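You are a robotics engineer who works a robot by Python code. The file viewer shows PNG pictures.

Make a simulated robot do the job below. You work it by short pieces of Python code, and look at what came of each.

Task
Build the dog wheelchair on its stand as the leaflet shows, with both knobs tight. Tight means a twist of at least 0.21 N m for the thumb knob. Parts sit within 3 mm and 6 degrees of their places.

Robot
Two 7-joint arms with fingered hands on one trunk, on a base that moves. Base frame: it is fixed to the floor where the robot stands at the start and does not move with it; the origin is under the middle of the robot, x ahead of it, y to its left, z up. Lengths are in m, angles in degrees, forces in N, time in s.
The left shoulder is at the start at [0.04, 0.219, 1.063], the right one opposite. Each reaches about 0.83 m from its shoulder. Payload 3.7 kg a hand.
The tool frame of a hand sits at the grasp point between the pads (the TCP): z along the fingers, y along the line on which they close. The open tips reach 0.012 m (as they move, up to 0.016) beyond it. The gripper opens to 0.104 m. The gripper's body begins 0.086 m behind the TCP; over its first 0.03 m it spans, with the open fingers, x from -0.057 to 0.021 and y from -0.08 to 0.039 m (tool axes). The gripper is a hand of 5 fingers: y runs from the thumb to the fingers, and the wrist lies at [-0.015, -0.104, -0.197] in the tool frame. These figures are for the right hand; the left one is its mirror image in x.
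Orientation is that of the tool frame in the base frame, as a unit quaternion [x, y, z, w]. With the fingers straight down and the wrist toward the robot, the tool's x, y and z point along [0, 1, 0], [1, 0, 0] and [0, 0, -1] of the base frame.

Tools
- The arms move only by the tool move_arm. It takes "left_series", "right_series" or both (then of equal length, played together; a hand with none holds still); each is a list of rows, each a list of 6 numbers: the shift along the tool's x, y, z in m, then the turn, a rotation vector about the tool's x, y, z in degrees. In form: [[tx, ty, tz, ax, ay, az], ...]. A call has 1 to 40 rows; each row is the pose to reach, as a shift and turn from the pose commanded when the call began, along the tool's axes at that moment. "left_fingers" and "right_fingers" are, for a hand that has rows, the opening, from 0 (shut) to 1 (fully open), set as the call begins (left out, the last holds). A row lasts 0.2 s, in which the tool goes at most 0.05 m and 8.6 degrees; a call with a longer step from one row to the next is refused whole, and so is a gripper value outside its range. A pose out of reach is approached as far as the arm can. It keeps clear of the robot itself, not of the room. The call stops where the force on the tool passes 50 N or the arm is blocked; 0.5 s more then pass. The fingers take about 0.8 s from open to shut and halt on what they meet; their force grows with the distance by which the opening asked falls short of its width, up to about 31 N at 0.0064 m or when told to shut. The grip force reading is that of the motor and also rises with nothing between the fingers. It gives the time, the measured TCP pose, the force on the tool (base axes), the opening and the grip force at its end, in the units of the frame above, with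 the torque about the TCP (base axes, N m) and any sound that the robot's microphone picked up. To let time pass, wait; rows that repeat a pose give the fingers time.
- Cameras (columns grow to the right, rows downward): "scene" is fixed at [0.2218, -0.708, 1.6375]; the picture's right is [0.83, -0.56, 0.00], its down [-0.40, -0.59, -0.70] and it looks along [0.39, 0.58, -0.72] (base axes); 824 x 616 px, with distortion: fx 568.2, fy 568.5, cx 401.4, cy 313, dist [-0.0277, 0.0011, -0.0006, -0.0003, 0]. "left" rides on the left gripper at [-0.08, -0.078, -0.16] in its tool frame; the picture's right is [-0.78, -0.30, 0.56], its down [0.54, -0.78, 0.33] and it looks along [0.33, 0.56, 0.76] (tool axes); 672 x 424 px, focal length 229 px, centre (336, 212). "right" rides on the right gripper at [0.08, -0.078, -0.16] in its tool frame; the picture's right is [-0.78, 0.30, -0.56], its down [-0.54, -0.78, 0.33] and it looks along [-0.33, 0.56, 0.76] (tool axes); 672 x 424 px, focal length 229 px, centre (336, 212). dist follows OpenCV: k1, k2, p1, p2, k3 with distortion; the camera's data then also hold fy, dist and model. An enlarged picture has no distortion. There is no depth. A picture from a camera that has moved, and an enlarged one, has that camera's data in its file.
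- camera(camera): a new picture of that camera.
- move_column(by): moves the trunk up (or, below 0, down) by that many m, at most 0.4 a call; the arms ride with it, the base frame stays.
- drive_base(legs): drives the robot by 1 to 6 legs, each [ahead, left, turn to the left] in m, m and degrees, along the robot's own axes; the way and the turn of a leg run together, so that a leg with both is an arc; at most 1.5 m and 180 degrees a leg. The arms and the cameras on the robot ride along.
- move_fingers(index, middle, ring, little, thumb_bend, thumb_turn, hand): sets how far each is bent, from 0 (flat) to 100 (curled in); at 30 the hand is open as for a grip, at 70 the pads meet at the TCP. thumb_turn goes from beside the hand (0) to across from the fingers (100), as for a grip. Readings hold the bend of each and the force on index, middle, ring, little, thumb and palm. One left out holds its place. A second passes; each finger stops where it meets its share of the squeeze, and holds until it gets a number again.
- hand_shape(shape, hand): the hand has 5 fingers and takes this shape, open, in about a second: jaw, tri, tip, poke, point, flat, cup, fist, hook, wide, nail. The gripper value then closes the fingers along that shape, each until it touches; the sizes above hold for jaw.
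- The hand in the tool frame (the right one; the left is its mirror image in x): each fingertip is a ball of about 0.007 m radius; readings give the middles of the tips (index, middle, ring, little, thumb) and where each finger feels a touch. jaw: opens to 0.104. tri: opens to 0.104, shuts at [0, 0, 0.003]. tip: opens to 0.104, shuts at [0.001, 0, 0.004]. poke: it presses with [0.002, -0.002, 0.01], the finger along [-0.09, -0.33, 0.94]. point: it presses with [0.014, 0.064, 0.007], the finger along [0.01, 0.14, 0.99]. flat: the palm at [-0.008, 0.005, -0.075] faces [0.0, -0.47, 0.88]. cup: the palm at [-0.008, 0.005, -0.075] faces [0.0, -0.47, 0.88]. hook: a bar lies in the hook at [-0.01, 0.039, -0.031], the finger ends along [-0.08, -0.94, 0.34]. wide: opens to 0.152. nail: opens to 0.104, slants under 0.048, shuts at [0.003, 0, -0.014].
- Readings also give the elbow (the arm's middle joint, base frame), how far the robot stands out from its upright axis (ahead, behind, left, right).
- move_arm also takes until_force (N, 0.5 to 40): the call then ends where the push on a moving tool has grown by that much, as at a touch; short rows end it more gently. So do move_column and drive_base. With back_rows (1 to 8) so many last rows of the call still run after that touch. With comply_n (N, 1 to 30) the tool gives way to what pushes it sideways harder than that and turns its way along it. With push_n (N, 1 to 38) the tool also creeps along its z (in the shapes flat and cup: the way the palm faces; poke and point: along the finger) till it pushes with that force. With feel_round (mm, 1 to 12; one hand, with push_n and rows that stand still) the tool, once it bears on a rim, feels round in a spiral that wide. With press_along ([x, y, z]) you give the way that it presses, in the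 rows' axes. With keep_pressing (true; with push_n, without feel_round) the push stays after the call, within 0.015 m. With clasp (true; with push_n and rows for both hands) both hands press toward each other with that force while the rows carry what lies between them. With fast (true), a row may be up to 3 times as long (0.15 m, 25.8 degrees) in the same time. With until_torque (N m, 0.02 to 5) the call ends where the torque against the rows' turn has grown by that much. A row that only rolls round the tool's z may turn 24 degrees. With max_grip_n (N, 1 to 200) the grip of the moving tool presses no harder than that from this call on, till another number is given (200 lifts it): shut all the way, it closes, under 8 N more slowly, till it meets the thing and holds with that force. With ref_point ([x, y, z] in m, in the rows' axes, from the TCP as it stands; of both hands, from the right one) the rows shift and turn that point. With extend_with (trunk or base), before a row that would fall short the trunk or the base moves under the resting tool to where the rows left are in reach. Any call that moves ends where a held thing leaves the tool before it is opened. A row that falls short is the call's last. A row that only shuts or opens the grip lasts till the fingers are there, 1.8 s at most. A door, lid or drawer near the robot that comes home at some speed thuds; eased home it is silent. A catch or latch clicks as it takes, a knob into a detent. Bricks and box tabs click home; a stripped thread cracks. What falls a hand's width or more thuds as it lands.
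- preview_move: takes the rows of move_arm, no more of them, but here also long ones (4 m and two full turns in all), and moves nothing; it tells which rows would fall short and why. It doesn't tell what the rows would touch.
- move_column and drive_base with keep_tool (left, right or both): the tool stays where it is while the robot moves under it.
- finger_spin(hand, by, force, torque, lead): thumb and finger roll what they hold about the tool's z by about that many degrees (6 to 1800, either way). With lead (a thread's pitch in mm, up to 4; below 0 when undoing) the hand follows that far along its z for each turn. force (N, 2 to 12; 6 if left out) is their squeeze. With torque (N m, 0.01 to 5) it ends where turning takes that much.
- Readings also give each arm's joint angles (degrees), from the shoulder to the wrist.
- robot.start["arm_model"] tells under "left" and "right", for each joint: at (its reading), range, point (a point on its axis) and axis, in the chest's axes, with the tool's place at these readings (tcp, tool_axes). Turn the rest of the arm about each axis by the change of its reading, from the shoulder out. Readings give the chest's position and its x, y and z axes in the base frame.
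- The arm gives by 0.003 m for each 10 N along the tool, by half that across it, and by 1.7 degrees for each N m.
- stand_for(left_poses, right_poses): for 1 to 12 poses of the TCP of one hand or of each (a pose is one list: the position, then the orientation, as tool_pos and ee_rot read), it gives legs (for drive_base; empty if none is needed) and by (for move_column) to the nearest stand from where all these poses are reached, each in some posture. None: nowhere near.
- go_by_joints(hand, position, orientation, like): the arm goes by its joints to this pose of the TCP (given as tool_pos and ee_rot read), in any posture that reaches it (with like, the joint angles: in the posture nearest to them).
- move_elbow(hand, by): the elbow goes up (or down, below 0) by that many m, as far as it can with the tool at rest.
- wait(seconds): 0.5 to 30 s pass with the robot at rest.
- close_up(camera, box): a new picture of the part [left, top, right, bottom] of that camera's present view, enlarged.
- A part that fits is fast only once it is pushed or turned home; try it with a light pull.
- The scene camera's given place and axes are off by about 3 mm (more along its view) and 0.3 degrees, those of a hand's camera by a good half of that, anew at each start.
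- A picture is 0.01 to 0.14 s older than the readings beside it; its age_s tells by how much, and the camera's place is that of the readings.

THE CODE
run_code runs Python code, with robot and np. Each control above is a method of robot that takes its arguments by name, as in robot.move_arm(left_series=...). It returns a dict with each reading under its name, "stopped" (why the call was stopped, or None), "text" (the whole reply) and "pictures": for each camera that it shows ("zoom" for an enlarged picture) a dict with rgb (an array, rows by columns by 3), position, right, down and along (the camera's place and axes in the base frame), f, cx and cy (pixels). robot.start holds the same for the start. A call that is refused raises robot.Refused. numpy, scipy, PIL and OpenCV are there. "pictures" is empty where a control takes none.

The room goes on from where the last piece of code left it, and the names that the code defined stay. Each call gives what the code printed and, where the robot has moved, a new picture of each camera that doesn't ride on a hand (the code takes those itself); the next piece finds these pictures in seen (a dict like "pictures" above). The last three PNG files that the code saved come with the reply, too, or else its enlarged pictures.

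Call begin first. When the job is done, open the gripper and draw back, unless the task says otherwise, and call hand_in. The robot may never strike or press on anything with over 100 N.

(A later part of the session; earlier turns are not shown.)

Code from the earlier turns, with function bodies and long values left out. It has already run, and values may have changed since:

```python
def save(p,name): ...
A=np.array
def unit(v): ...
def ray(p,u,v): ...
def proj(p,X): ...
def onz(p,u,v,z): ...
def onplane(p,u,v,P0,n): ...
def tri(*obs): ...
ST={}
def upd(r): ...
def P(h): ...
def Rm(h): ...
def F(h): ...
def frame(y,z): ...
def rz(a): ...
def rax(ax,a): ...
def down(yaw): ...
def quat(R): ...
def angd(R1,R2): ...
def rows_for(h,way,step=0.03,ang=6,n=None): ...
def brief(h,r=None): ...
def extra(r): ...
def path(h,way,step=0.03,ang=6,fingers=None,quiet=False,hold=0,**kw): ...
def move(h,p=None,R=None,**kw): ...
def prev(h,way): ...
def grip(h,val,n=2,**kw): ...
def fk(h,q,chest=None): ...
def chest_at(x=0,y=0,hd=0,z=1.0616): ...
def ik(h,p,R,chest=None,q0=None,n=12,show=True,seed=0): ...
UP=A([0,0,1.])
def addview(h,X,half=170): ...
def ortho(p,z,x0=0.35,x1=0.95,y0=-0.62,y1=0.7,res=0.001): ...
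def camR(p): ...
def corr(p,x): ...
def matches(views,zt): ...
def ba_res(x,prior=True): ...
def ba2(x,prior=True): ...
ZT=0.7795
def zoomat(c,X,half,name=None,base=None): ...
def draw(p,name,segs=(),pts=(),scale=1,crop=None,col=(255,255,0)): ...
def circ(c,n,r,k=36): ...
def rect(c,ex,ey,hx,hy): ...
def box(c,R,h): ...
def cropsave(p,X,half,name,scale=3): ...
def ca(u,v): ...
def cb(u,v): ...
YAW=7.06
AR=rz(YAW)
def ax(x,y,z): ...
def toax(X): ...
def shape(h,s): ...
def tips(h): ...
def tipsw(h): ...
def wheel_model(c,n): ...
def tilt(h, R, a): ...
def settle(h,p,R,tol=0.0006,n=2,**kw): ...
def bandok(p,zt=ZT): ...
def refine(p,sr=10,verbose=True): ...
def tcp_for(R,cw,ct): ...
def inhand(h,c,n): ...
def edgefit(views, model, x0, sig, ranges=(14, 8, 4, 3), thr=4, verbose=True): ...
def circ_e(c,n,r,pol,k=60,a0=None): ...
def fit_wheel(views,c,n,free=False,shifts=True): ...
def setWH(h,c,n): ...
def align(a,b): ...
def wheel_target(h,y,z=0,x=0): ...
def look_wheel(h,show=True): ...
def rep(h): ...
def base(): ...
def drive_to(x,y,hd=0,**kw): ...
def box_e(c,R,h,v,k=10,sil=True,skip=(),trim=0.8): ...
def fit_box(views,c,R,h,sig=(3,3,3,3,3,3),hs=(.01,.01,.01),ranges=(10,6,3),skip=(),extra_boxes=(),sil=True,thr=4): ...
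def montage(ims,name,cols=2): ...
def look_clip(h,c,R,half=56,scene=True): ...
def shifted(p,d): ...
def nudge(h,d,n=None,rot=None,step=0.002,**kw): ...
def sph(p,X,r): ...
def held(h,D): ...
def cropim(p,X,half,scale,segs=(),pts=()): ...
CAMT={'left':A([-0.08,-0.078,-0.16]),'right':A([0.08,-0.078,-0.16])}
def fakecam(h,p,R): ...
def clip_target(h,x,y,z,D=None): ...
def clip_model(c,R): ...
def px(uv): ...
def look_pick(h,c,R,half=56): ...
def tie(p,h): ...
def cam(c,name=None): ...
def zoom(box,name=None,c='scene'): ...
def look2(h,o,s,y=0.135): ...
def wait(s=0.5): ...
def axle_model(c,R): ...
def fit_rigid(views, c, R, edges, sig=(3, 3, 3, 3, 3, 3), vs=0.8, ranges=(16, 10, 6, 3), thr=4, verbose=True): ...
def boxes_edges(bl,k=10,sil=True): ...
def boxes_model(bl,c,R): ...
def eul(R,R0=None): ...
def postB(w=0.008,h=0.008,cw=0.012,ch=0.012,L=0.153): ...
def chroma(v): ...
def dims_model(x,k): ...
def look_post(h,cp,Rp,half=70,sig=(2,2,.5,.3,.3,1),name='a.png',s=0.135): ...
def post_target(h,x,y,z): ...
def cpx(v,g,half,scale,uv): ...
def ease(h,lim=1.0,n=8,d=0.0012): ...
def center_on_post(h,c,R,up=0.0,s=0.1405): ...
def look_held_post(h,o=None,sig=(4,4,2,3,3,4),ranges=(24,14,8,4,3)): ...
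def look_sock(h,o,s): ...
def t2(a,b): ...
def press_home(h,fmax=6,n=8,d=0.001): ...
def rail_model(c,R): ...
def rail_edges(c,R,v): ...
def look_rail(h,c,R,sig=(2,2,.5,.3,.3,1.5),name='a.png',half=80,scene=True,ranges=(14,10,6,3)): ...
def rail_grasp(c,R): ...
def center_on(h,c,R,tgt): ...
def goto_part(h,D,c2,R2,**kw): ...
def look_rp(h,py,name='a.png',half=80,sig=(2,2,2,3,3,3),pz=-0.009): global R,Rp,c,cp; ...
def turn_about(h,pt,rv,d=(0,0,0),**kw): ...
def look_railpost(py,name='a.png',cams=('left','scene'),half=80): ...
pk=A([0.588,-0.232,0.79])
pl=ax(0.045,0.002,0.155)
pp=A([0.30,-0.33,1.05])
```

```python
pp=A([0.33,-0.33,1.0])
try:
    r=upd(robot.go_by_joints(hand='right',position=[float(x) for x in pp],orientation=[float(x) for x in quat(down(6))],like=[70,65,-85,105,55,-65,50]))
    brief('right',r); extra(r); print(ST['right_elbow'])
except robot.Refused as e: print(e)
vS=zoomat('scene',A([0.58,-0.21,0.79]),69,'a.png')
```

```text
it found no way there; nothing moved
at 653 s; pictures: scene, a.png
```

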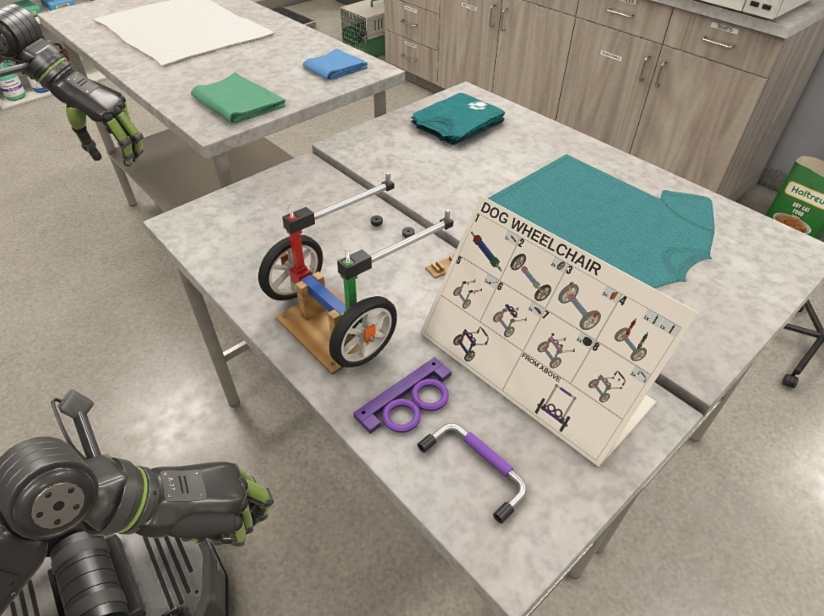

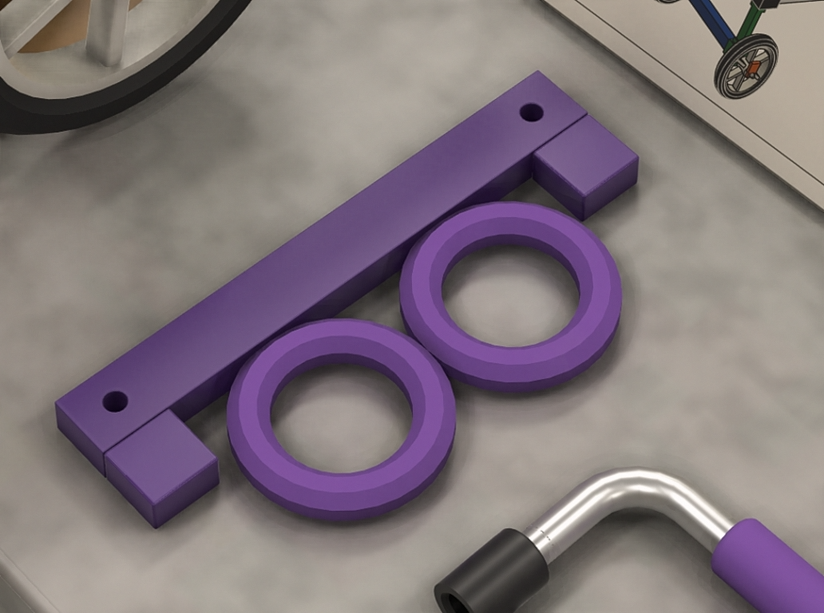

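```python
for q in ([60,50,-90,100,-140,15,-130],[70,60,-100,105,-140,18,-130],[60,70,-90,110,-130,18,-130]):
    o=fk('right',A(q,float)); print(q,[np.round(x,3) for x in o[:2]])
```

```text
[60, 50, -90, 100, -140, 15, -130] [array([ 0.386, -0.036,  0.873]), array([[-0.554,  0.826,  0.108],
       [ 0.778,  0.467,  0.421],
       [ 0.298,  0.317, -0.9  ]])]
[70, 60, -100, 105, -140, 18, -130] [array([ 0.38 , -0.123,  0.879]), array([[-0.504,  0.853,  0.136],
       [ 0.849,  0.46 ,  0.262],
       [ 0.161,  0.247, -0.955]])]
[60, 70, -90, 110, -130, 18, -130] [array([ 0.344, -0.164,  0.883]), array([[-0.312,  0.948,  0.063],
       [ 0.885,  0.266,  0.381],
       [ 0.345,  0.175, -0.922]])]
at 653 s; pictures: none, as the robot has not moved
```

```python
r=move('right',A([0.33,-0.28,0.97]),down(-12),step=0.03)
q=A(ST['right_joint angles']); q2=q.copy(); q2[5]=20
p2,R2,_=fk('right',q2); print(p2,R2)
```

```text
right t=654.8 p=[ 0.331  -0.2799  0.9703] F=[-0.4 -0.1 -0.6] M=[ 0.01 -0.01 -0.01] gap=0.0405 grip=0.0 j=[ 109.   76. -123.  123. -130.   60. -107.]
   >> right joints allow a turn about the tool's z of: [310.0, -30.0]
   err mm [1.  0.1 0.3] deg 0.23
[ 0.3574 -0.1496  1.0384] [[-0.2472  0.9503  0.1896]
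 [ 0.8562  0.1225  0.5019]
 [ 0.4537  0.2864 -0.8439]]
at 655 s; pictures: scene
```

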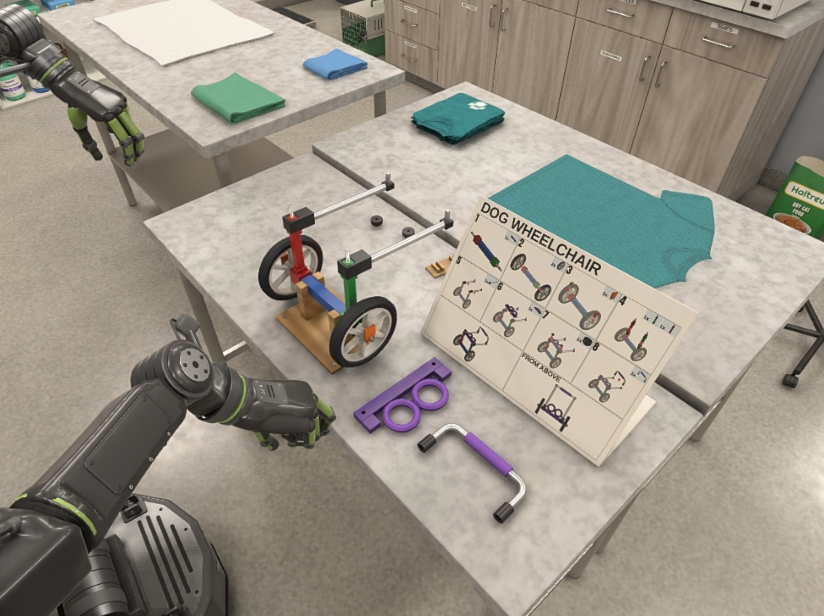

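```python
q3=q2.copy(); q3[4]+=180; q3[5]=-20; q3[6]+=180
pts=[]
for t in np.linspace(0,1,13):
    p_,R_,_=fk('right',q2*(1-t)+q3*t); pts+= [p_,p_+R_@CAMT['right'],p_+R_@A([0,0.07,-0.05])]
pts=A(pts); print(pts.min(0),pts.max(0))
print(fk('right',q3)[0])
print(P('left'))
```

```text
[ 0.2011 -0.3057  1.0384] [ 0.4145 -0.0971  1.2306]
[ 0.3574 -0.1497  1.0385]
[0.2997 0.3019 1.1308]
at 655 s; pictures: none, as the robot has not moved
```

```python
drive_to(-0.20,0.06,0)
q=A(ST['right_joint angles']); q2=q.copy(); q2[5]=20
p2,R2,_=fk('right',q2)
r=move('right',p2,R2,step=0.03)
q=A(ST['right_joint angles']); q3=q.copy(); q3[4]+=180; q3[5]*=-1; q3[6]+=180; print(q,q3)
try:
    r=upd(robot.go_by_joints(hand='right',position=[float(x) for x in P('right')],orientation=[float(x) for x in quat(Rm('right'))],like=[float(x) for x in q3]))
    brief('right',r); extra(r); print(ST['right_elbow'])
except robot.Refused as e: print(e)
```

```text
base [-0.2017  0.0568 -0.    ] None
right t=658.3 p=[ 0.278  -0.149   1.0403] F=[ 0.4 -0.7  0.9] M=[-0.02  0.01  0.01] gap=0.0405 grip=0.0 j=[ 104.   76. -116.  124. -128.   22. -110.]
   >> right joints allow a turn about the tool's z of: [340.0, -10.0]
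   err mm [2.5 2.6 1.4] deg 0.44
[ 103.6   76.5 -116.1  123.6 -128.3   22.1 -109.6] [ 103.6   76.5 -116.1  123.6   51.7  -22.1   70.4]
right t=663.0 p=[ 0.278  -0.1494  1.0404] F=[0.1 0.2 0. ] M=[ 0.02 -0.01 -0.05] gap=0.0405 grip=0.1 j=[  96.   77. -109.  123.   52.  -23.   69.]
[-0.0694, -0.4665, 1.2338]
at 663 s; pictures: scene
```

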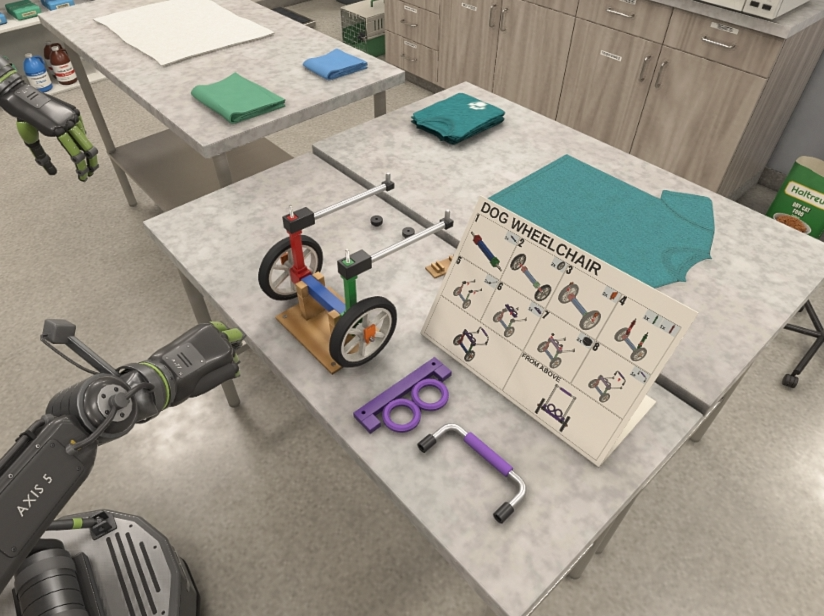

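```python
r=move('right',A([0.28,-0.27,1.02]),down(6),step=0.03)
drive_to(0.06,0.05,0)
b0=onz(vS,156,529,ZT)
for h in (0.010,0.012,0.014): print(h,proj(vS,b0+UP*h))
SH=0.012
pts={k:onz(vS,u,v,ZT+SH) for k,(u,v) in dict(h1=(115,401),h2=(531,112),bl=(55,403),br=(539,70),fl=(104,452),fr=(587,114),p1=(155,503),p2=(218,460),p3=(638,156),p4=(584,198),r1=(341,416),r2=(511,293)).items()}
cs=(pts['h1']+pts['h2'])/2; ey=unit(pts['h2']-pts['h1']); Rs=np.c_[np.cross(ey,UP),ey,UP]
print(cs,Rs,np.degrees(np.arctan2(ey[1],ey[0])))
for k,x in pts.items(): print(k,((x-cs)@Rs*1000).round(1))
p=cam('right','a.png')
```

```text
right t=664.7 p=[ 0.2822 -0.2692  1.0198] F=[0.6 0.5 1. ] M=[ 0.    0.   -0.01] gap=0.0405 grip=0.1 j=[ 105.   75. -110.  115.   67.  -54.   42.]
   >> right joints allow a turn about the tool's z of: [140.0, -190.0]
   err mm [ 2.2  0.8 -0.2] deg 0.41
base [ 0.0629  0.0514 -0.3   ] None
0.01 [154.5201 510.1391]
0.012 [154.2086 506.3509]
0.014 [153.8961 502.5516]
[ 0.5707 -0.1797  0.7915] [[ 0.11    0.9939  0.    ]
 [-0.9939  0.11    0.    ]
 [ 0.      0.      1.    ]] 6.313413828467725
h1 [ -0.  -84.8   0. ]
h2 [-0.  84.8  0. ]
bl [-11.2 -98.8   0. ]
br [-11.2  98.8   0. ]
fl [ 12.1 -98.4   0. ]
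fr [12.4 97.9  0. ]
p1 [ 35.7 -97.9   0. ]
p2 [ 36.3 -74.7   0. ]
p3 [35.5 98.3  0. ]
p4 [36.4 73.7  0. ]
r1 [ 48.3 -37.3   0. ]
r2 [48.4 31.5  0. ]
at 667 s; pictures: scene, a.png
```

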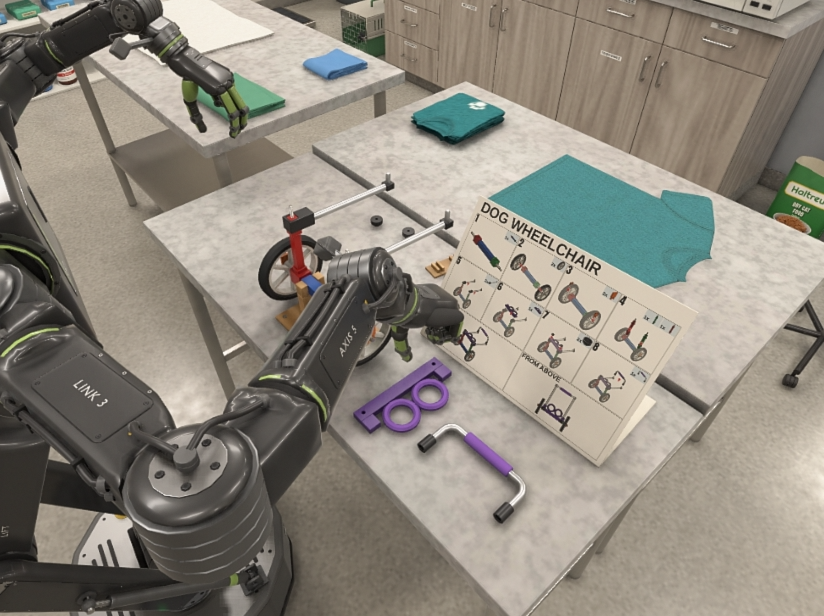

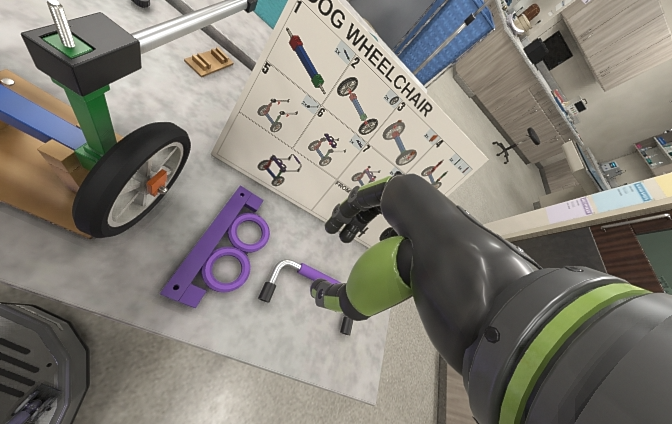

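```python
SH=0.014
def sad_boxes(h=0.014,w=0.012,L=0.098,px=0.036):
    return [((0,0,-h/2),(w,L,h/2),((0,1),)),(((w+px)/2,L-0.012,-h/2),((px-w)/2,0.012,h/2),((0,-1),)),(((w+px)/2,-L+0.012,-h/2),((px-w)/2,0.012,h/2),((0,-1),))]
SAD=sad_boxes()
RX,RY,RMAJ,RMIN=0.046,0.0345,0.0285,0.007
def sad_model(c,R):
    m=boxes_model(SAD,c,R)
    for s in(1,-1):
        m.append(circ(c+R@A([0,s*0.085,0]),R[:,2],0.0035))
        for rr in(RMAJ-RMIN,RMAJ+RMIN): m.append(circ(c+R@A([RX,s*RY,-0.007]),R[:,2],rr))
    return m
def sad_edges(c,R,v):
    return boxes_edges(SAD,k=20)(c,R,v)+[circ_e(c+R@A([0,s*0.085,0]),R[:,2],0.0035,0,k=24) for s in(1,-1)]
vR=zoomat('right',A([0.575,-0.2,0.79]),120)
h1=onz(vS,115,401,ZT+SH); h2=onz(vS,531,112,ZT+SH); cs=(h1+h2)/2
cs,Rs,sh=fit_rigid([vR,vS],cs,Rs,sad_edges,sig=(3,3,1,.2,.2,2),vs=1.5,ranges=(10,6,3))
print(cs,np.degrees(np.arctan2(Rs[1,1],Rs[0,1])),sh*1000)
montage([draw(v,None,sad_model(cs+s,Rs)) for v,s in zip([vR,vS],sh)],'a.png')
```

```text
edgefit n 562 med px 0.39 inl 0.85 x [-0.291 -0.067  0.548 -0.189 -0.307 -0.124  0.966 -0.417  1.44  -0.042  0.016 -0.008]
[ 0.5695 -0.181   0.794 ] 6.1899875256824926 [[ 0.9655 -0.4167  1.4401]
 [-0.0415  0.016  -0.0083]]
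at 667 s; pictures: a.png
```

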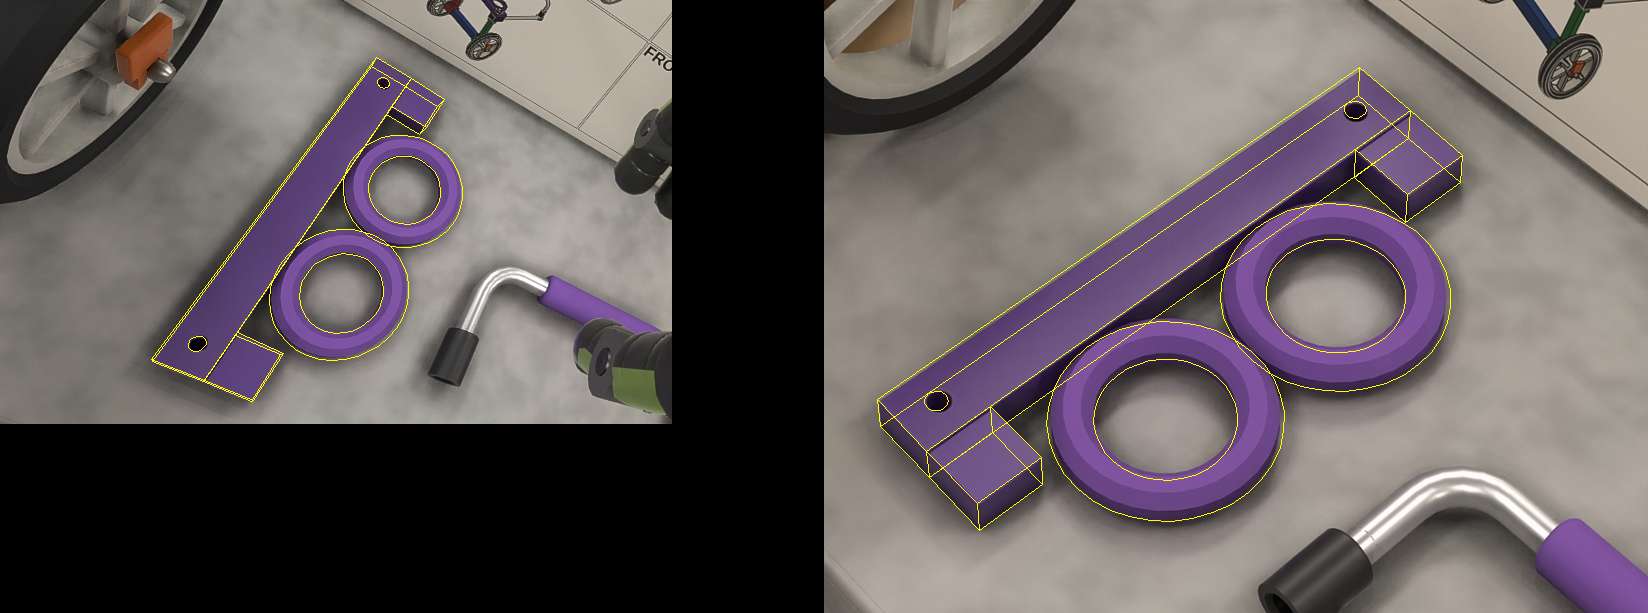

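```python
sy=np.degrees(np.arctan2(Rs[1,1],Rs[0,1])); Rs=rz(sy-90)
cs[2]=ZT+0.014
r=grip('right',0.45,2)
print(tips('right'))
Rg=down(sy); pg=cs+Rs@A([RX,0,0])
prev('right',[(pg+UP*0.12,Rg),(pg+UP*0.03,Rg)])
r=path('right',[(pg+UP*0.12,Rg),(pg+UP*0.028,Rg)],step=0.02)
wait(0.5)
def look_sad(h,c,R,sig=(2,2,.5,.2,.2,1),name='a.png',half=150,others=('scene',),vs=1.5,ranges=(14,10,6,3),chrom=False):
    m=c+R@A([0.02,0,-0.005]); V=[zoomat(h,m,half)]+[zoomat(o,m,69 if o=='scene' else half) for o in others]
    c2,R2,sh=fit_rigid([chroma(v) for v in V] if chrom else V,c,R,sad_edges,sig=sig,ranges=ranges,vs=vs,thr=2 if chrom else 4); c2=c2+sh[0]
    tw=tipsw(h)[[0,1,4]]; print('shift',((c2-c)*1000).round(1),'eul',eul(R2),'tips',((tw-c2)@R2*1000).round(1).tolist(),'sh',(sh*1000).round(1).tolist())
    montage([draw(v,None,sad_model(c2-sh[0]+s,R2),pts=tw) for v,s in zip(V,sh)],name); return c2,R2
c,R=look_sad('right',cs,Rs)
print(ST['right_elbow'])
```

```text
right t=668.2 p=[ 0.5456 -0.278   1.0202] F=[ 0.2  0.1 -0.3] M=[-0.02  0.04  0.03] gap=0.0456 grip=0.0 j=[ 105.   75. -110.  115.   67.  -54.   42.]
   >> right joints allow a turn about the tool's z of: [140.0, -190.0]
[[ 0.0091  0.0305  0.0046]
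 [-0.0085  0.0302  0.0039]
 [-0.0251 -0.0067 -0.0568]
 [-0.0358 -0.008  -0.0624]
 [-0.0007 -0.0314  0.0036]]
every row is in reach
right fingertips at the last pose, as now bent (base frame): [[0.603, -0.215, 0.82], [0.605, -0.233, 0.82], [0.57, -0.253, 0.88], [0.57, -0.264, 0.886], [0.544, -0.232, 0.821]]
right t=671.4 p=[ 0.5748 -0.2273  0.8203] F=[-0.3  0.7 -0.4] M=[ 0.02  0.   -0.03] gap=0.0459 grip=0.1 j=[  76.   56. -113.   98.   33.  -36.   72.]
   >> right joints allow a turn about the tool's z of: [160.0, -20.0]
edgefit n 310 med px 0.34 inl 0.89 x [-0.131 -0.185  0.597  0.014 -0.164  0.009  2.236 -0.802 -0.354 -0.092  0.028  0.229]
shift [ 2.1 -1.   0.2] eul [  0.16  -0.   -90.86] tips [[36.2, 27.2, 23.6], [53.8, 26.9, 24.3], [46.1, -34.7, 24.6]] sh [[2.2, -0.8, -0.4], [-0.1, 0.0, 0.2]]
[0.2887, -0.422, 1.1804]
at 672 s; pictures: scene, a.png
```

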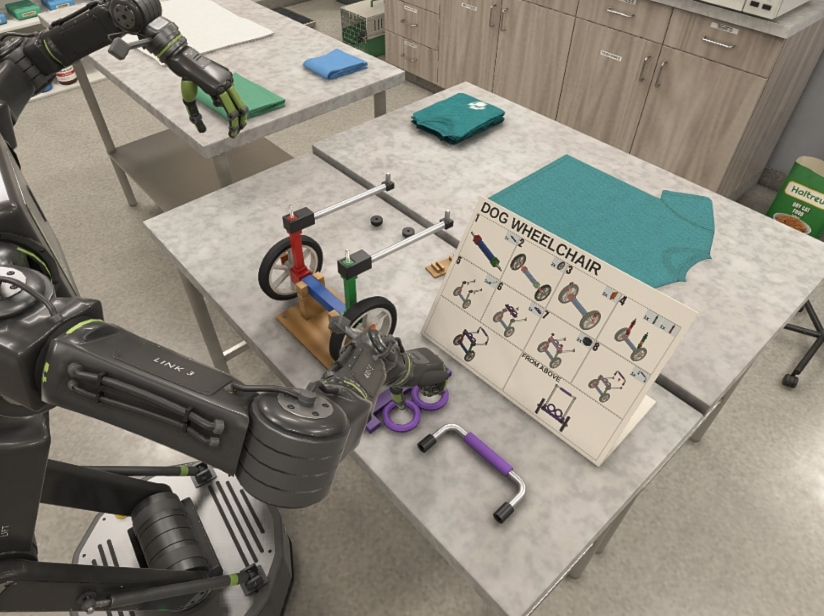

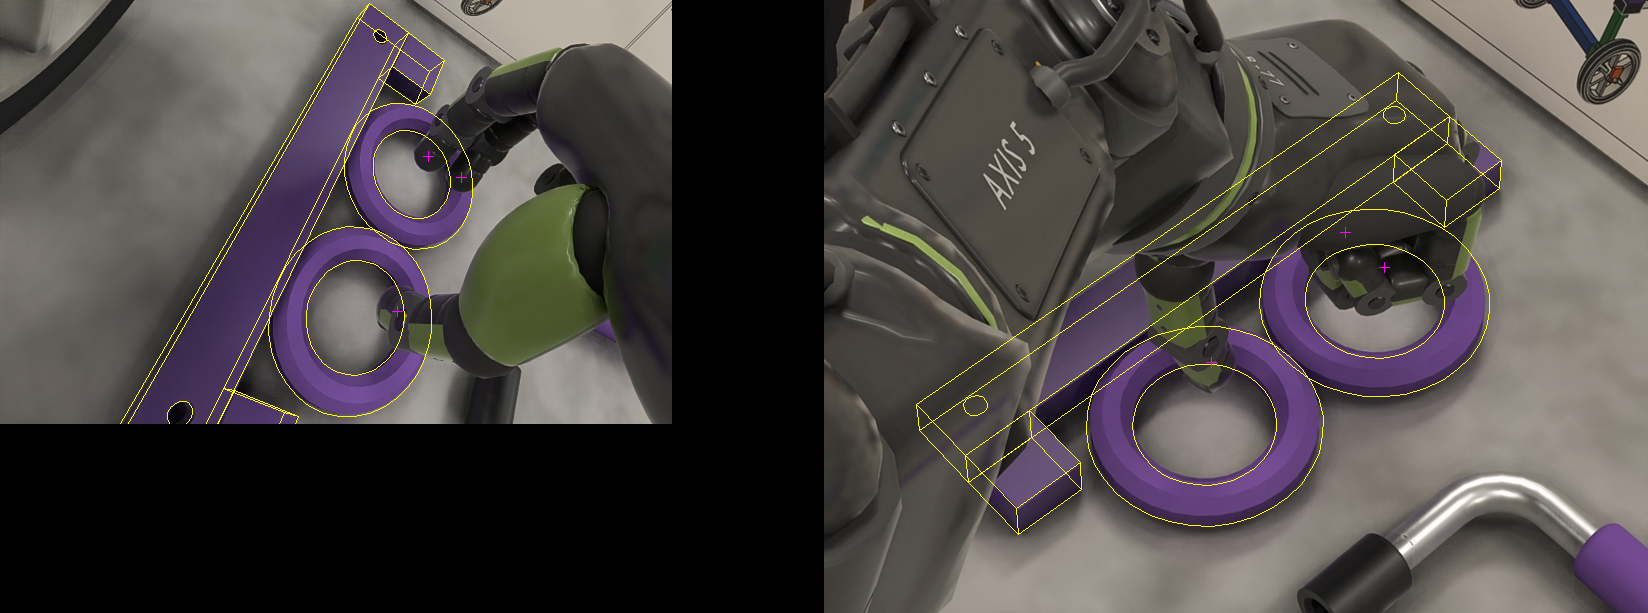

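```python
R=rz(np.degrees(np.arctan2(R[1,0],R[0,0])))
d=center_on('right',c,R,[RX,0.0015,0.004]); print(d*1000)
r=nudge('right',d,step=0.004,until_force=2)
wait(0.5)
c,R=look_sad('right',c,R,others=())
d=center_on('right',c,R,[RX,0.0015,-0.009]); print(d*1000)
r=nudge('right',d,step=0.001,until_force=1.5)
wait(0.5); print(F('right'),ST['right_finger forces'])
c,R=look_sad('right',c,R,others=(),half=110,name='b.png')
```

```text
[  5.4409   0.1534 -20.2765]
right p=[ 0.5801 -0.2261  0.8026] Fax=[ 0.1 -0.4 -0.1] Max=[ 0.    0.   -0.01] gap=0.0459 ff=[0.0, 0.0, 0.1, 0.1, 0.0, 0.0] 
edgefit n 133 med px 0.25 inl 0.9 x [ 1.324  0.417 -1.269 -0.012  0.234  0.082  0.     0.    -0.001]
shift [ 1.3  0.4 -1.3] eul [ -0.23   0.01 -90.78] tips [[35.8, 32.0, 5.4], [53.4, 31.6, 6.2], [45.5, -29.9, 6.0]] sh [[0.0, 0.0, -0.0]]
[  0.6146  -0.9103 -14.9043]
right p=[ 0.5813 -0.2268  0.7913] Fax=[0.3 0.3 0.2] Max=[ 0.02  0.06 -0.01] gap=0.0465 ff=[0.1, 0.0, 0.0, 0.1, 0.6, 0.0] STOP stopped in row 13 (right hand): the force on the tool changed by as much as was asked; the
[ 0.2 -0.2  1. ] [0.0, 0.1, 0.0, 0.0, 0.7, 0.0]
edgefit n 66 med px 0.35 inl 0.95 x [-0.746  0.405  0.115 -0.059 -0.034  0.277 -0.     0.     0.   ]
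shift [-0.7  0.4  0.1] eul [ -0.21  -0.05 -90.5 ] tips [[37.3, 32.4, -5.9], [54.9, 32.0, -5.2], [46.3, -28.3, -4.4]] sh [[-0.0, 0.0, 0.0]]
at 678 s; pictures: scene, a.png, b.png
```

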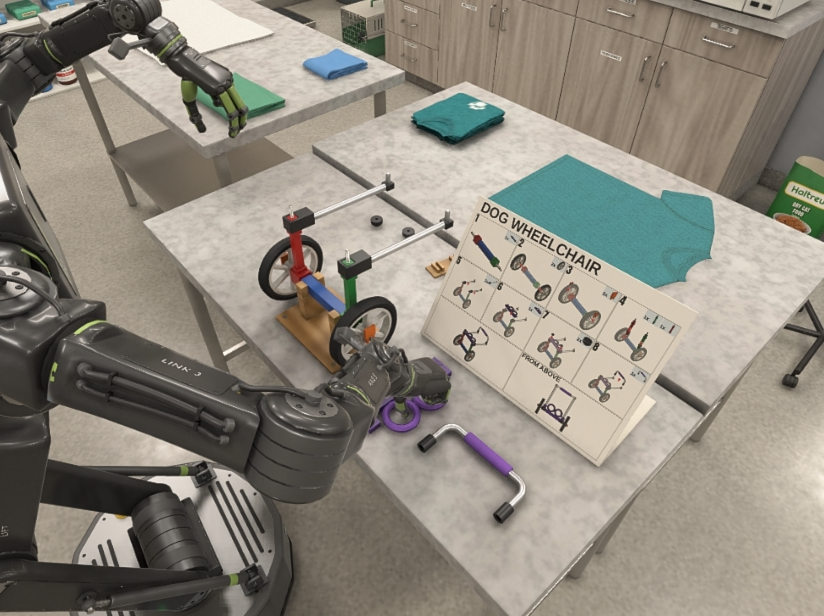

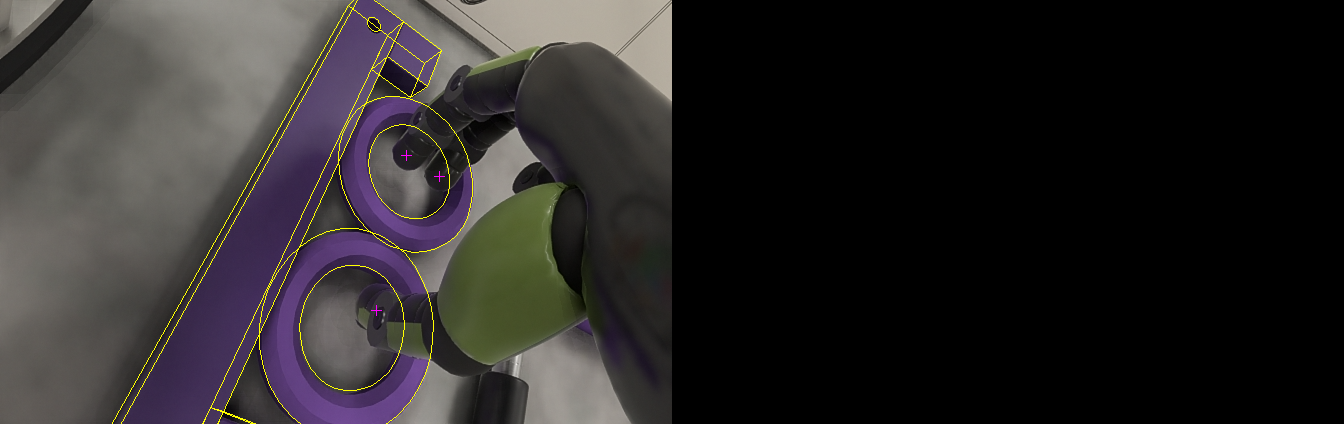

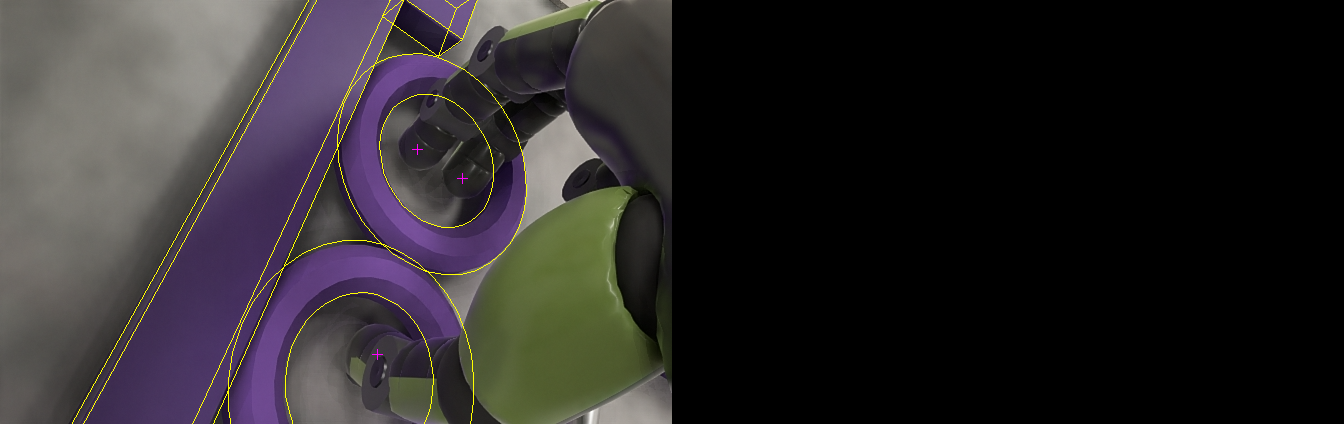

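```python
r=grip('right',0,3,max_grip_n=6)
print(ST['right_finger forces'],ST['right_touch'])
r=grip('right',0,3,max_grip_n=16)
print(ST['right_finger forces'],ST['right_touch'],tips('right')[[0,1,4]])
wait(0.5)
c,R=look_sad('right',c,R,others=(),half=150,sig=(2,2,1,1,1,2))
r=nudge('right',UP*0.012,step=0.002)
wait(0.5); print(F('right'),ST['right_touch'])
c,R=look_sad('right',c+UP*0.012,R,others=('scene',),half=150,sig=(2,2,2,3,3,2),name='b.png')
```

```text
right t=679.7 p=[ 0.5805 -0.2275  0.7921] F=[-0.5  0.3  1. ] M=[0.02 0.04 0.  ] gap=0.0224 grip=4.0 j=[  72.   53. -112.   93.   30.  -34.   73.]
   >> right joints allow a turn about the tool's z of: [160.0, -30.0]
[1.6, 2.6, 0.1, 0.0, 5.5, 0.1] [[0.0101, 0.0109, 0.0042], [-0.0104, 0.0109, 0.0039], None, None, [-0.0002, -0.0182, 0.0047]]
right t=680.6 p=[ 0.5807 -0.2278  0.792 ] F=[-0.6  1.   1.4] M=[-0.03  0.02 -0.01] gap=0.0215 grip=11.0 j=[  72.   53. -112.   93.   30.  -34.   73.]
   >> right joints allow a turn about the tool's z of: [160.0, -30.0]
[4.5, 5.7, 0.0, 0.0, 11.7, 0.0] [[0.0108, 0.011, 0.0042], [-0.0111, 0.0108, 0.0037], None, None, [0.0, -0.0166, 0.0043]] [[ 0.0081  0.0159  0.0048]
 [-0.0085  0.0161  0.0044]
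 [ 0.0004 -0.0212  0.0027]]
edgefit n 125 med px 0.27 inl 0.94 x [ 2.362 -1.047 -1.066 -0.281 -0.251 -0.419  0.    -0.    -0.   ]
shift [ 2.4 -1.  -1.1] eul [  0.01  -0.36 -90.92] tips [[37.0, 16.8, -4.8], [53.6, 17.1, -4.4], [44.8, -20.2, -2.8]] sh [[0.0, -0.0, -0.0]]
right p=[ 0.5801 -0.2276  0.8029] Fax=[-0.1  0.6 -0.7] Max=[-0.   -0.02  0.02] gap=0.0201 ff=[6.9, 8.6, 0.0, 0.0, 15.4, 0.1] 
[ 0.  -0.1 -1.4] [[0.0101, 0.011, 0.0039], [-0.009, 0.0113, 0.0043], None, None, [-0.0001, -0.0162, 0.0031]]
edgefit n 245 med px 0.3 inl 0.8 x [-2.511  2.624 -1.802 -1.626 -0.195 -0.517  3.891 -3.024 -1.693 -0.212  0.18   0.027]
shift [ 1.4 -0.4 -3.5] eul [  0.04  -1.99 -91.44] tips [[36.4, 14.9, -1.7], [53.8, 15.0, -1.8], [46.0, -21.0, -0.7]] sh [[3.9, -3.0, -1.7], [-0.2, 0.2, 0.0]]
at 683 s; pictures: scene, a.png, b.png
```

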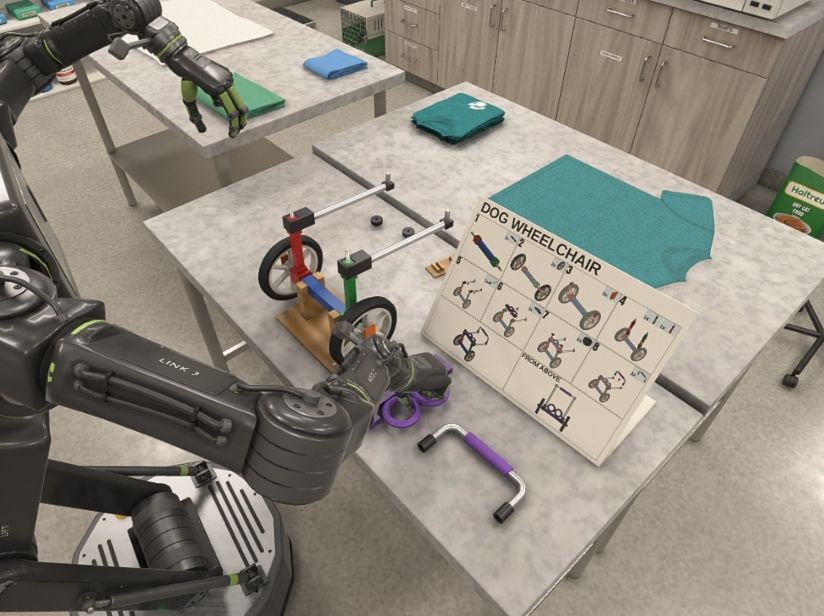

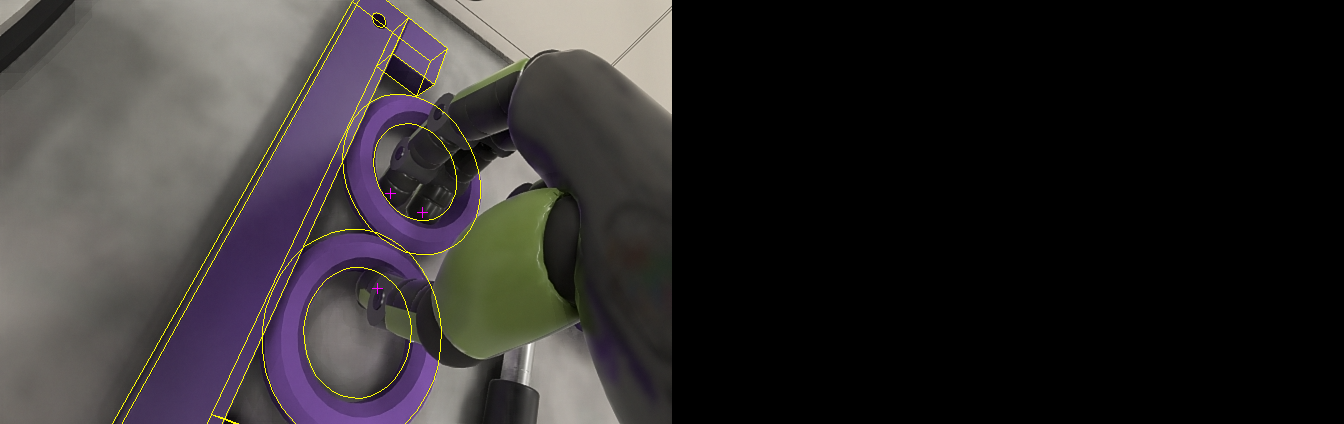

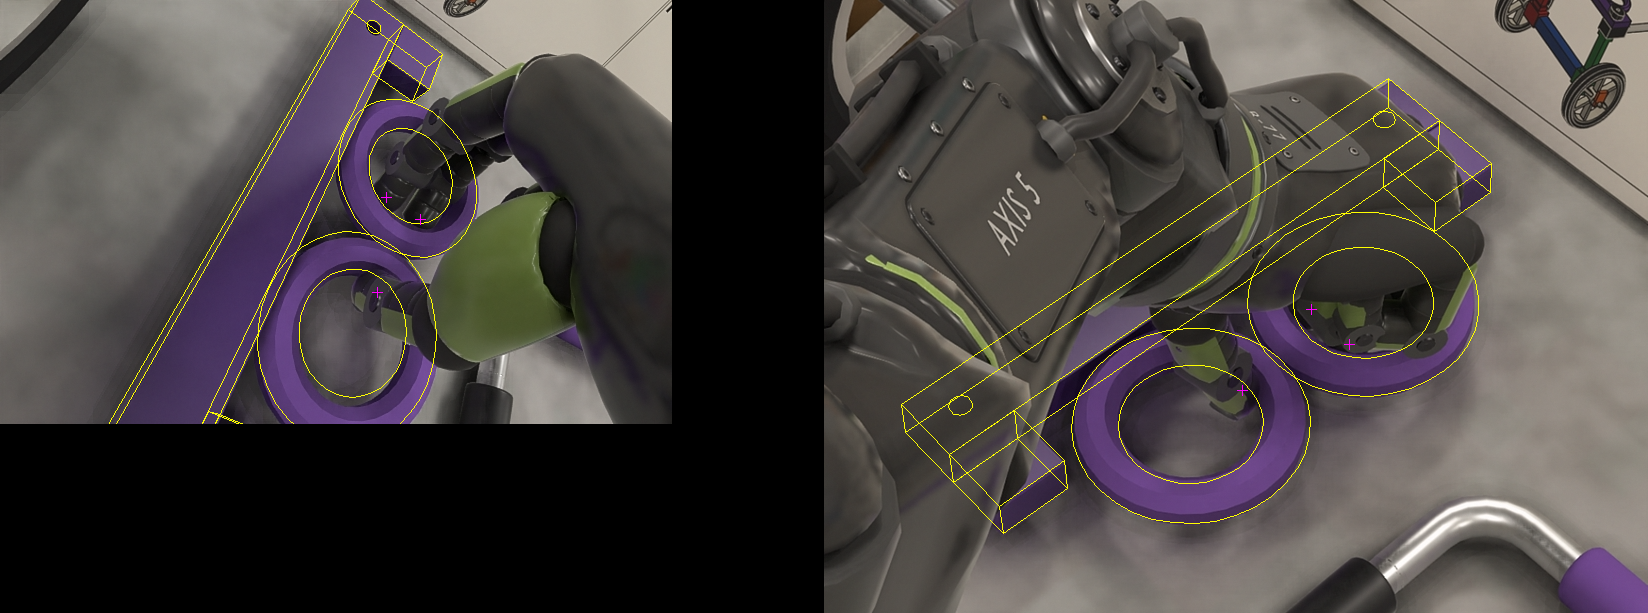

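```python
def torus_e(cc,R,v,k=48,rmaj=RMAJ,rmin=0.0068):
    t=np.linspace(0,2*np.pi,k,endpoint=False)[:,None]; rad=np.cos(t)*R[:,0]+np.sin(t)*R[:,1]; C=cc+rmaj*rad; tg=np.cross(R[:,2],rad)
    w=v['position']-C; n=np.cross(tg,w); n/=np.linalg.norm(n,axis=1)[:,None]; n*=np.sign((n*rad).sum(1))[:,None]
    return [(C+rmin*n,n,tg,0),(C-rmin*n,-n,tg,0)]
def sad_edges(c,R,v):
    return boxes_edges(SAD,k=20)(c,R,v)+[circ_e(c+R@A([0,s*0.085,0]),R[:,2],0.0035,0,k=24) for s in(1,-1)]+torus_e(c+R@A([RX,RY,-0.007]),R,v)+torus_e(c+R@A([RX,-RY,-0.007]),R,v)
c0,R0,sh=fit_rigid([vS],cs,Rs,sad_edges,sig=(3,3,0.1,.1,.1,2),ranges=(6,3))
c,R=look_sad('right',c,R,others=(),half=170,sig=(3,3,3,3,3,2),name='a.png')
t0=tips('right')[[0,1,4]]
wait(2)
c,R=look_sad('right',c,R,others=(),half=170,sig=(3,3,3,3,3,2),name='a.png')
print(ST['right_finger_gap'],ST['right_finger forces'],ST['right_touch'])
```

```text
edgefit n 369 med px 0.46 inl 0.74 x [ 0.212  0.327 -0.002 -0.03  -0.344 -0.069  0.     0.    -0.   ]
edgefit n 275 med px 0.52 inl 0.81 x [-3.063 -0.082  1.736  0.928 -0.689  0.579 -0.    -0.     0.   ]
shift [-3.1 -0.1  1.7] eul [  0.82  -1.14 -90.88] tips [[36.8, 17.6, -3.1], [54.2, 17.4, -3.0], [46.1, -18.5, -1.5]] sh [[-0.0, -0.0, 0.0]]
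edgefit n 285 med px 0.57 inl 0.73 x [-0.313  0.403  0.89   0.318  0.431 -0.126 -0.     0.     0.   ]
shift [-0.3  0.4  0.9] eul [  0.42  -0.78 -91.  ] tips [[37.0, 18.0, -3.7], [54.5, 17.9, -3.5], [46.4, -18.1, -2.4]] sh [[-0.0, 0.0, 0.0]]
0.02 [6.9, 8.6, 0.0, 0.1, 15.4, 0.0] [[0.0102, 0.0113, 0.0043], [-0.0102, 0.0108, 0.0036], None, None, [0.0008, -0.0169, 0.0031]]
at 685 s; pictures: scene, a.png
```

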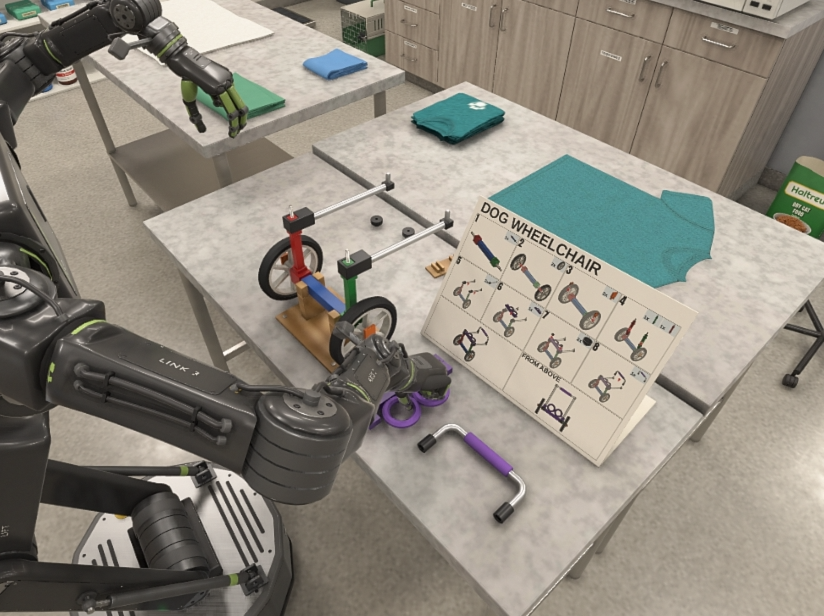

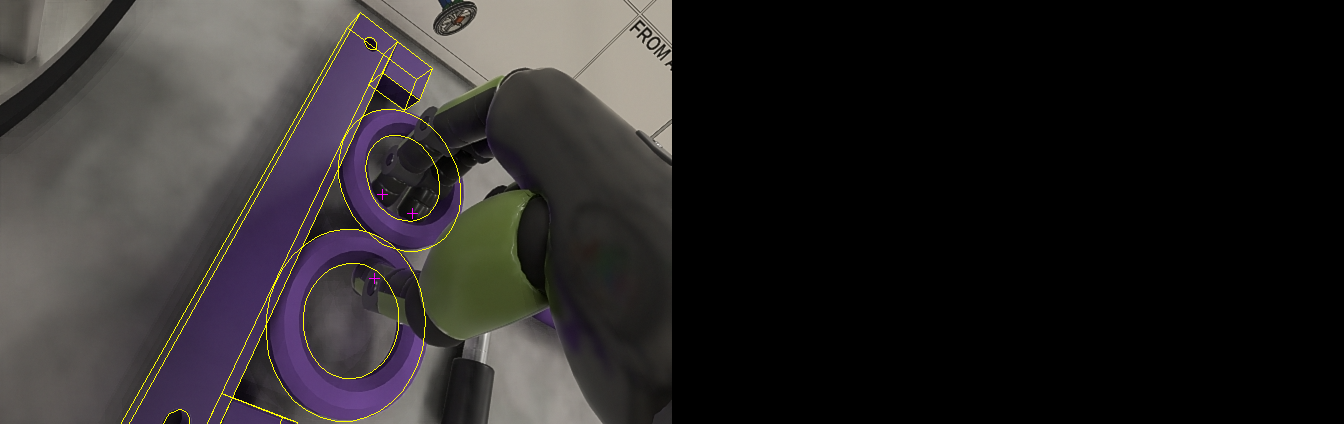

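```python
SD={'right':(Rm('right').T@(c-P('right')),Rm('right').T@R)}
p0=P('right')
way=[(p0+A([-0.015,-0.005,0.06]),None),(A([0.55,-0.23,1.10]),None)]
prev('right',way+[(A([0.56,-0.15,1.10]),down(50)),(ax(0.046,0.002,0.235),down(YAW+90)),(ax(0.046,0.002,0.16),down(YAW+90))])
r=path('right',way,step=0.015)
print(ST['right_finger forces'],ST['right_elbow'])
c,R=held('right',SD)
c,R=look_sad('right',c,R,others=(),half=170,sig=(3,3,3,3,3,2),name='a.png')
```

```text
every row is in reach
right fingertips at the last pose, as now bent (base frame): [[0.578, 0.053, 1.021], [0.596, 0.055, 1.021], [0.616, 0.037, 1.09], [0.627, 0.036, 1.096], [0.592, 0.017, 1.022]]
right t=690.3 p=[ 0.5513 -0.2322  1.0997] F=[ 0.   0.  -0.5] M=[-0.01 -0.03  0.03] gap=0.0198 grip=15.6 j=[ 110.   68. -101.  116.   74.  -66.   45.]
   >> right joints allow a turn about the tool's z of: [150.0, -190.0]
[7.1, 9.4, 0.0, 0.0, 15.9, 0.0] [0.2317, -0.4584, 1.2759]
edgefit n 319 med px 0.47 inl 0.75 x [-1.434 -0.022 -1.935 -1.316 -0.921  0.021 -0.    -0.    -0.   ]
shift [-1.4 -0.  -1.9] eul [  1.16  -2.22 -91.  ] tips [[35.8, 17.3, -2.2], [52.8, 17.6, -2.9], [45.8, -18.3, -1.3]] sh [[-0.0, -0.0, -0.0]]
at 690 s; pictures: scene, a.png
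```

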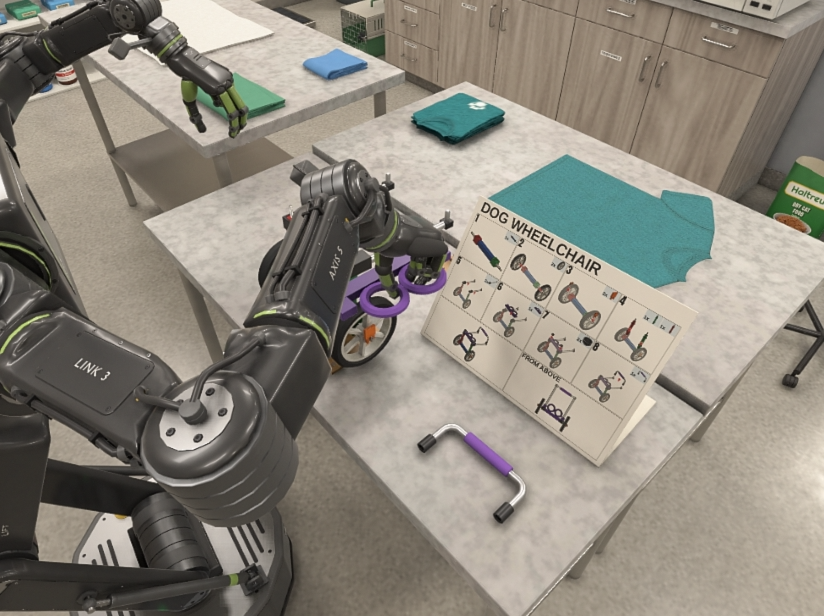

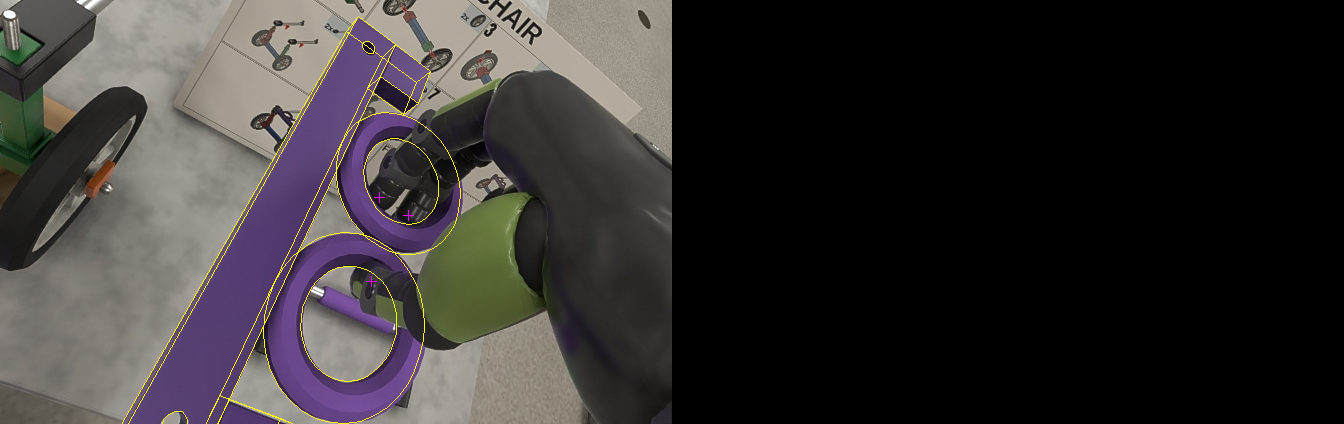

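```python
SD={'right':(Rm('right').T@(c-P('right')),Rm('right').T@R)}
r=path('right',[(A([0.56,-0.15,1.10]),down(50)),(ax(0.046,-0.03,0.24),down(YAW+90))],step=0.015,ang=4)
r=goto_part('right',SD,ax(0.003,0.002,0.208),AR,step=0.008,ang=1.5)
pl_=A([0.48,0.31,0.96]); Rl=down(-85)
v=fakecam('left',pl_,Rl); print(v['position'],proj(v,ax(0,0.087,0.17)),proj(v,ax(0,-0.083,0.17)))
prev('left',[(A([0.48,0.32,1.1]),Rl),(pl_,Rl)])
r=path('left',[(A([0.48,0.32,1.1]),Rl),(pl_,Rl)],step=0.025)
wait(0.5)
pL=cam('left','a.png'); pR=cam('right','b.png')
```

```text
right t=696.1 p=[0.5949 0.0076 1.1042] F=[ 0.2  0.4 -1.5] M=[ 0.01 -0.03 -0.01] gap=0.02 grip=16.3 j=[ 97.  25. -88.  69. 124. -74. -55.]
   >> right joints allow a turn about the tool's z of: [210.0, -50.0]
right t=697.9 p=[0.5891 0.0428 1.075 ] F=[ 0.   0.2 -0.7] M=[ 0.02 -0.02 -0.01] gap=0.0199 grip=16.4 j=[ 95.  20. -89.  68. 122. -72. -53.]
   >> right joints allow a turn about the tool's z of: [200.0, -50.0]
   err mm [-0.9  1.4  1.2] deg 0.23
[0.3935 0.3807 1.12  ] [225.7901 101.8868] [220.2035  48.2169]
every row is in reach
left fingertips at the last pose, as now bent (base frame): [[0.474, 0.276, 0.955], [0.492, 0.277, 0.955], [0.504, 0.318, 1.015], [0.515, 0.32, 1.021], [0.477, 0.341, 0.956]]
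left t=701.5 p=[0.4824 0.3085 0.9601] F=[-0.1  0.2 -1. ] M=[-0.01 -0.03 -0.01] gap=0.0478 grip=0.1 j=[ 54.  67. -58. 103. 107. -69. -58.]
   >> left joints allow a turn about the tool's z of: [140.0, -190.0]
at 702 s; pictures: scene, a.png, b.png
```

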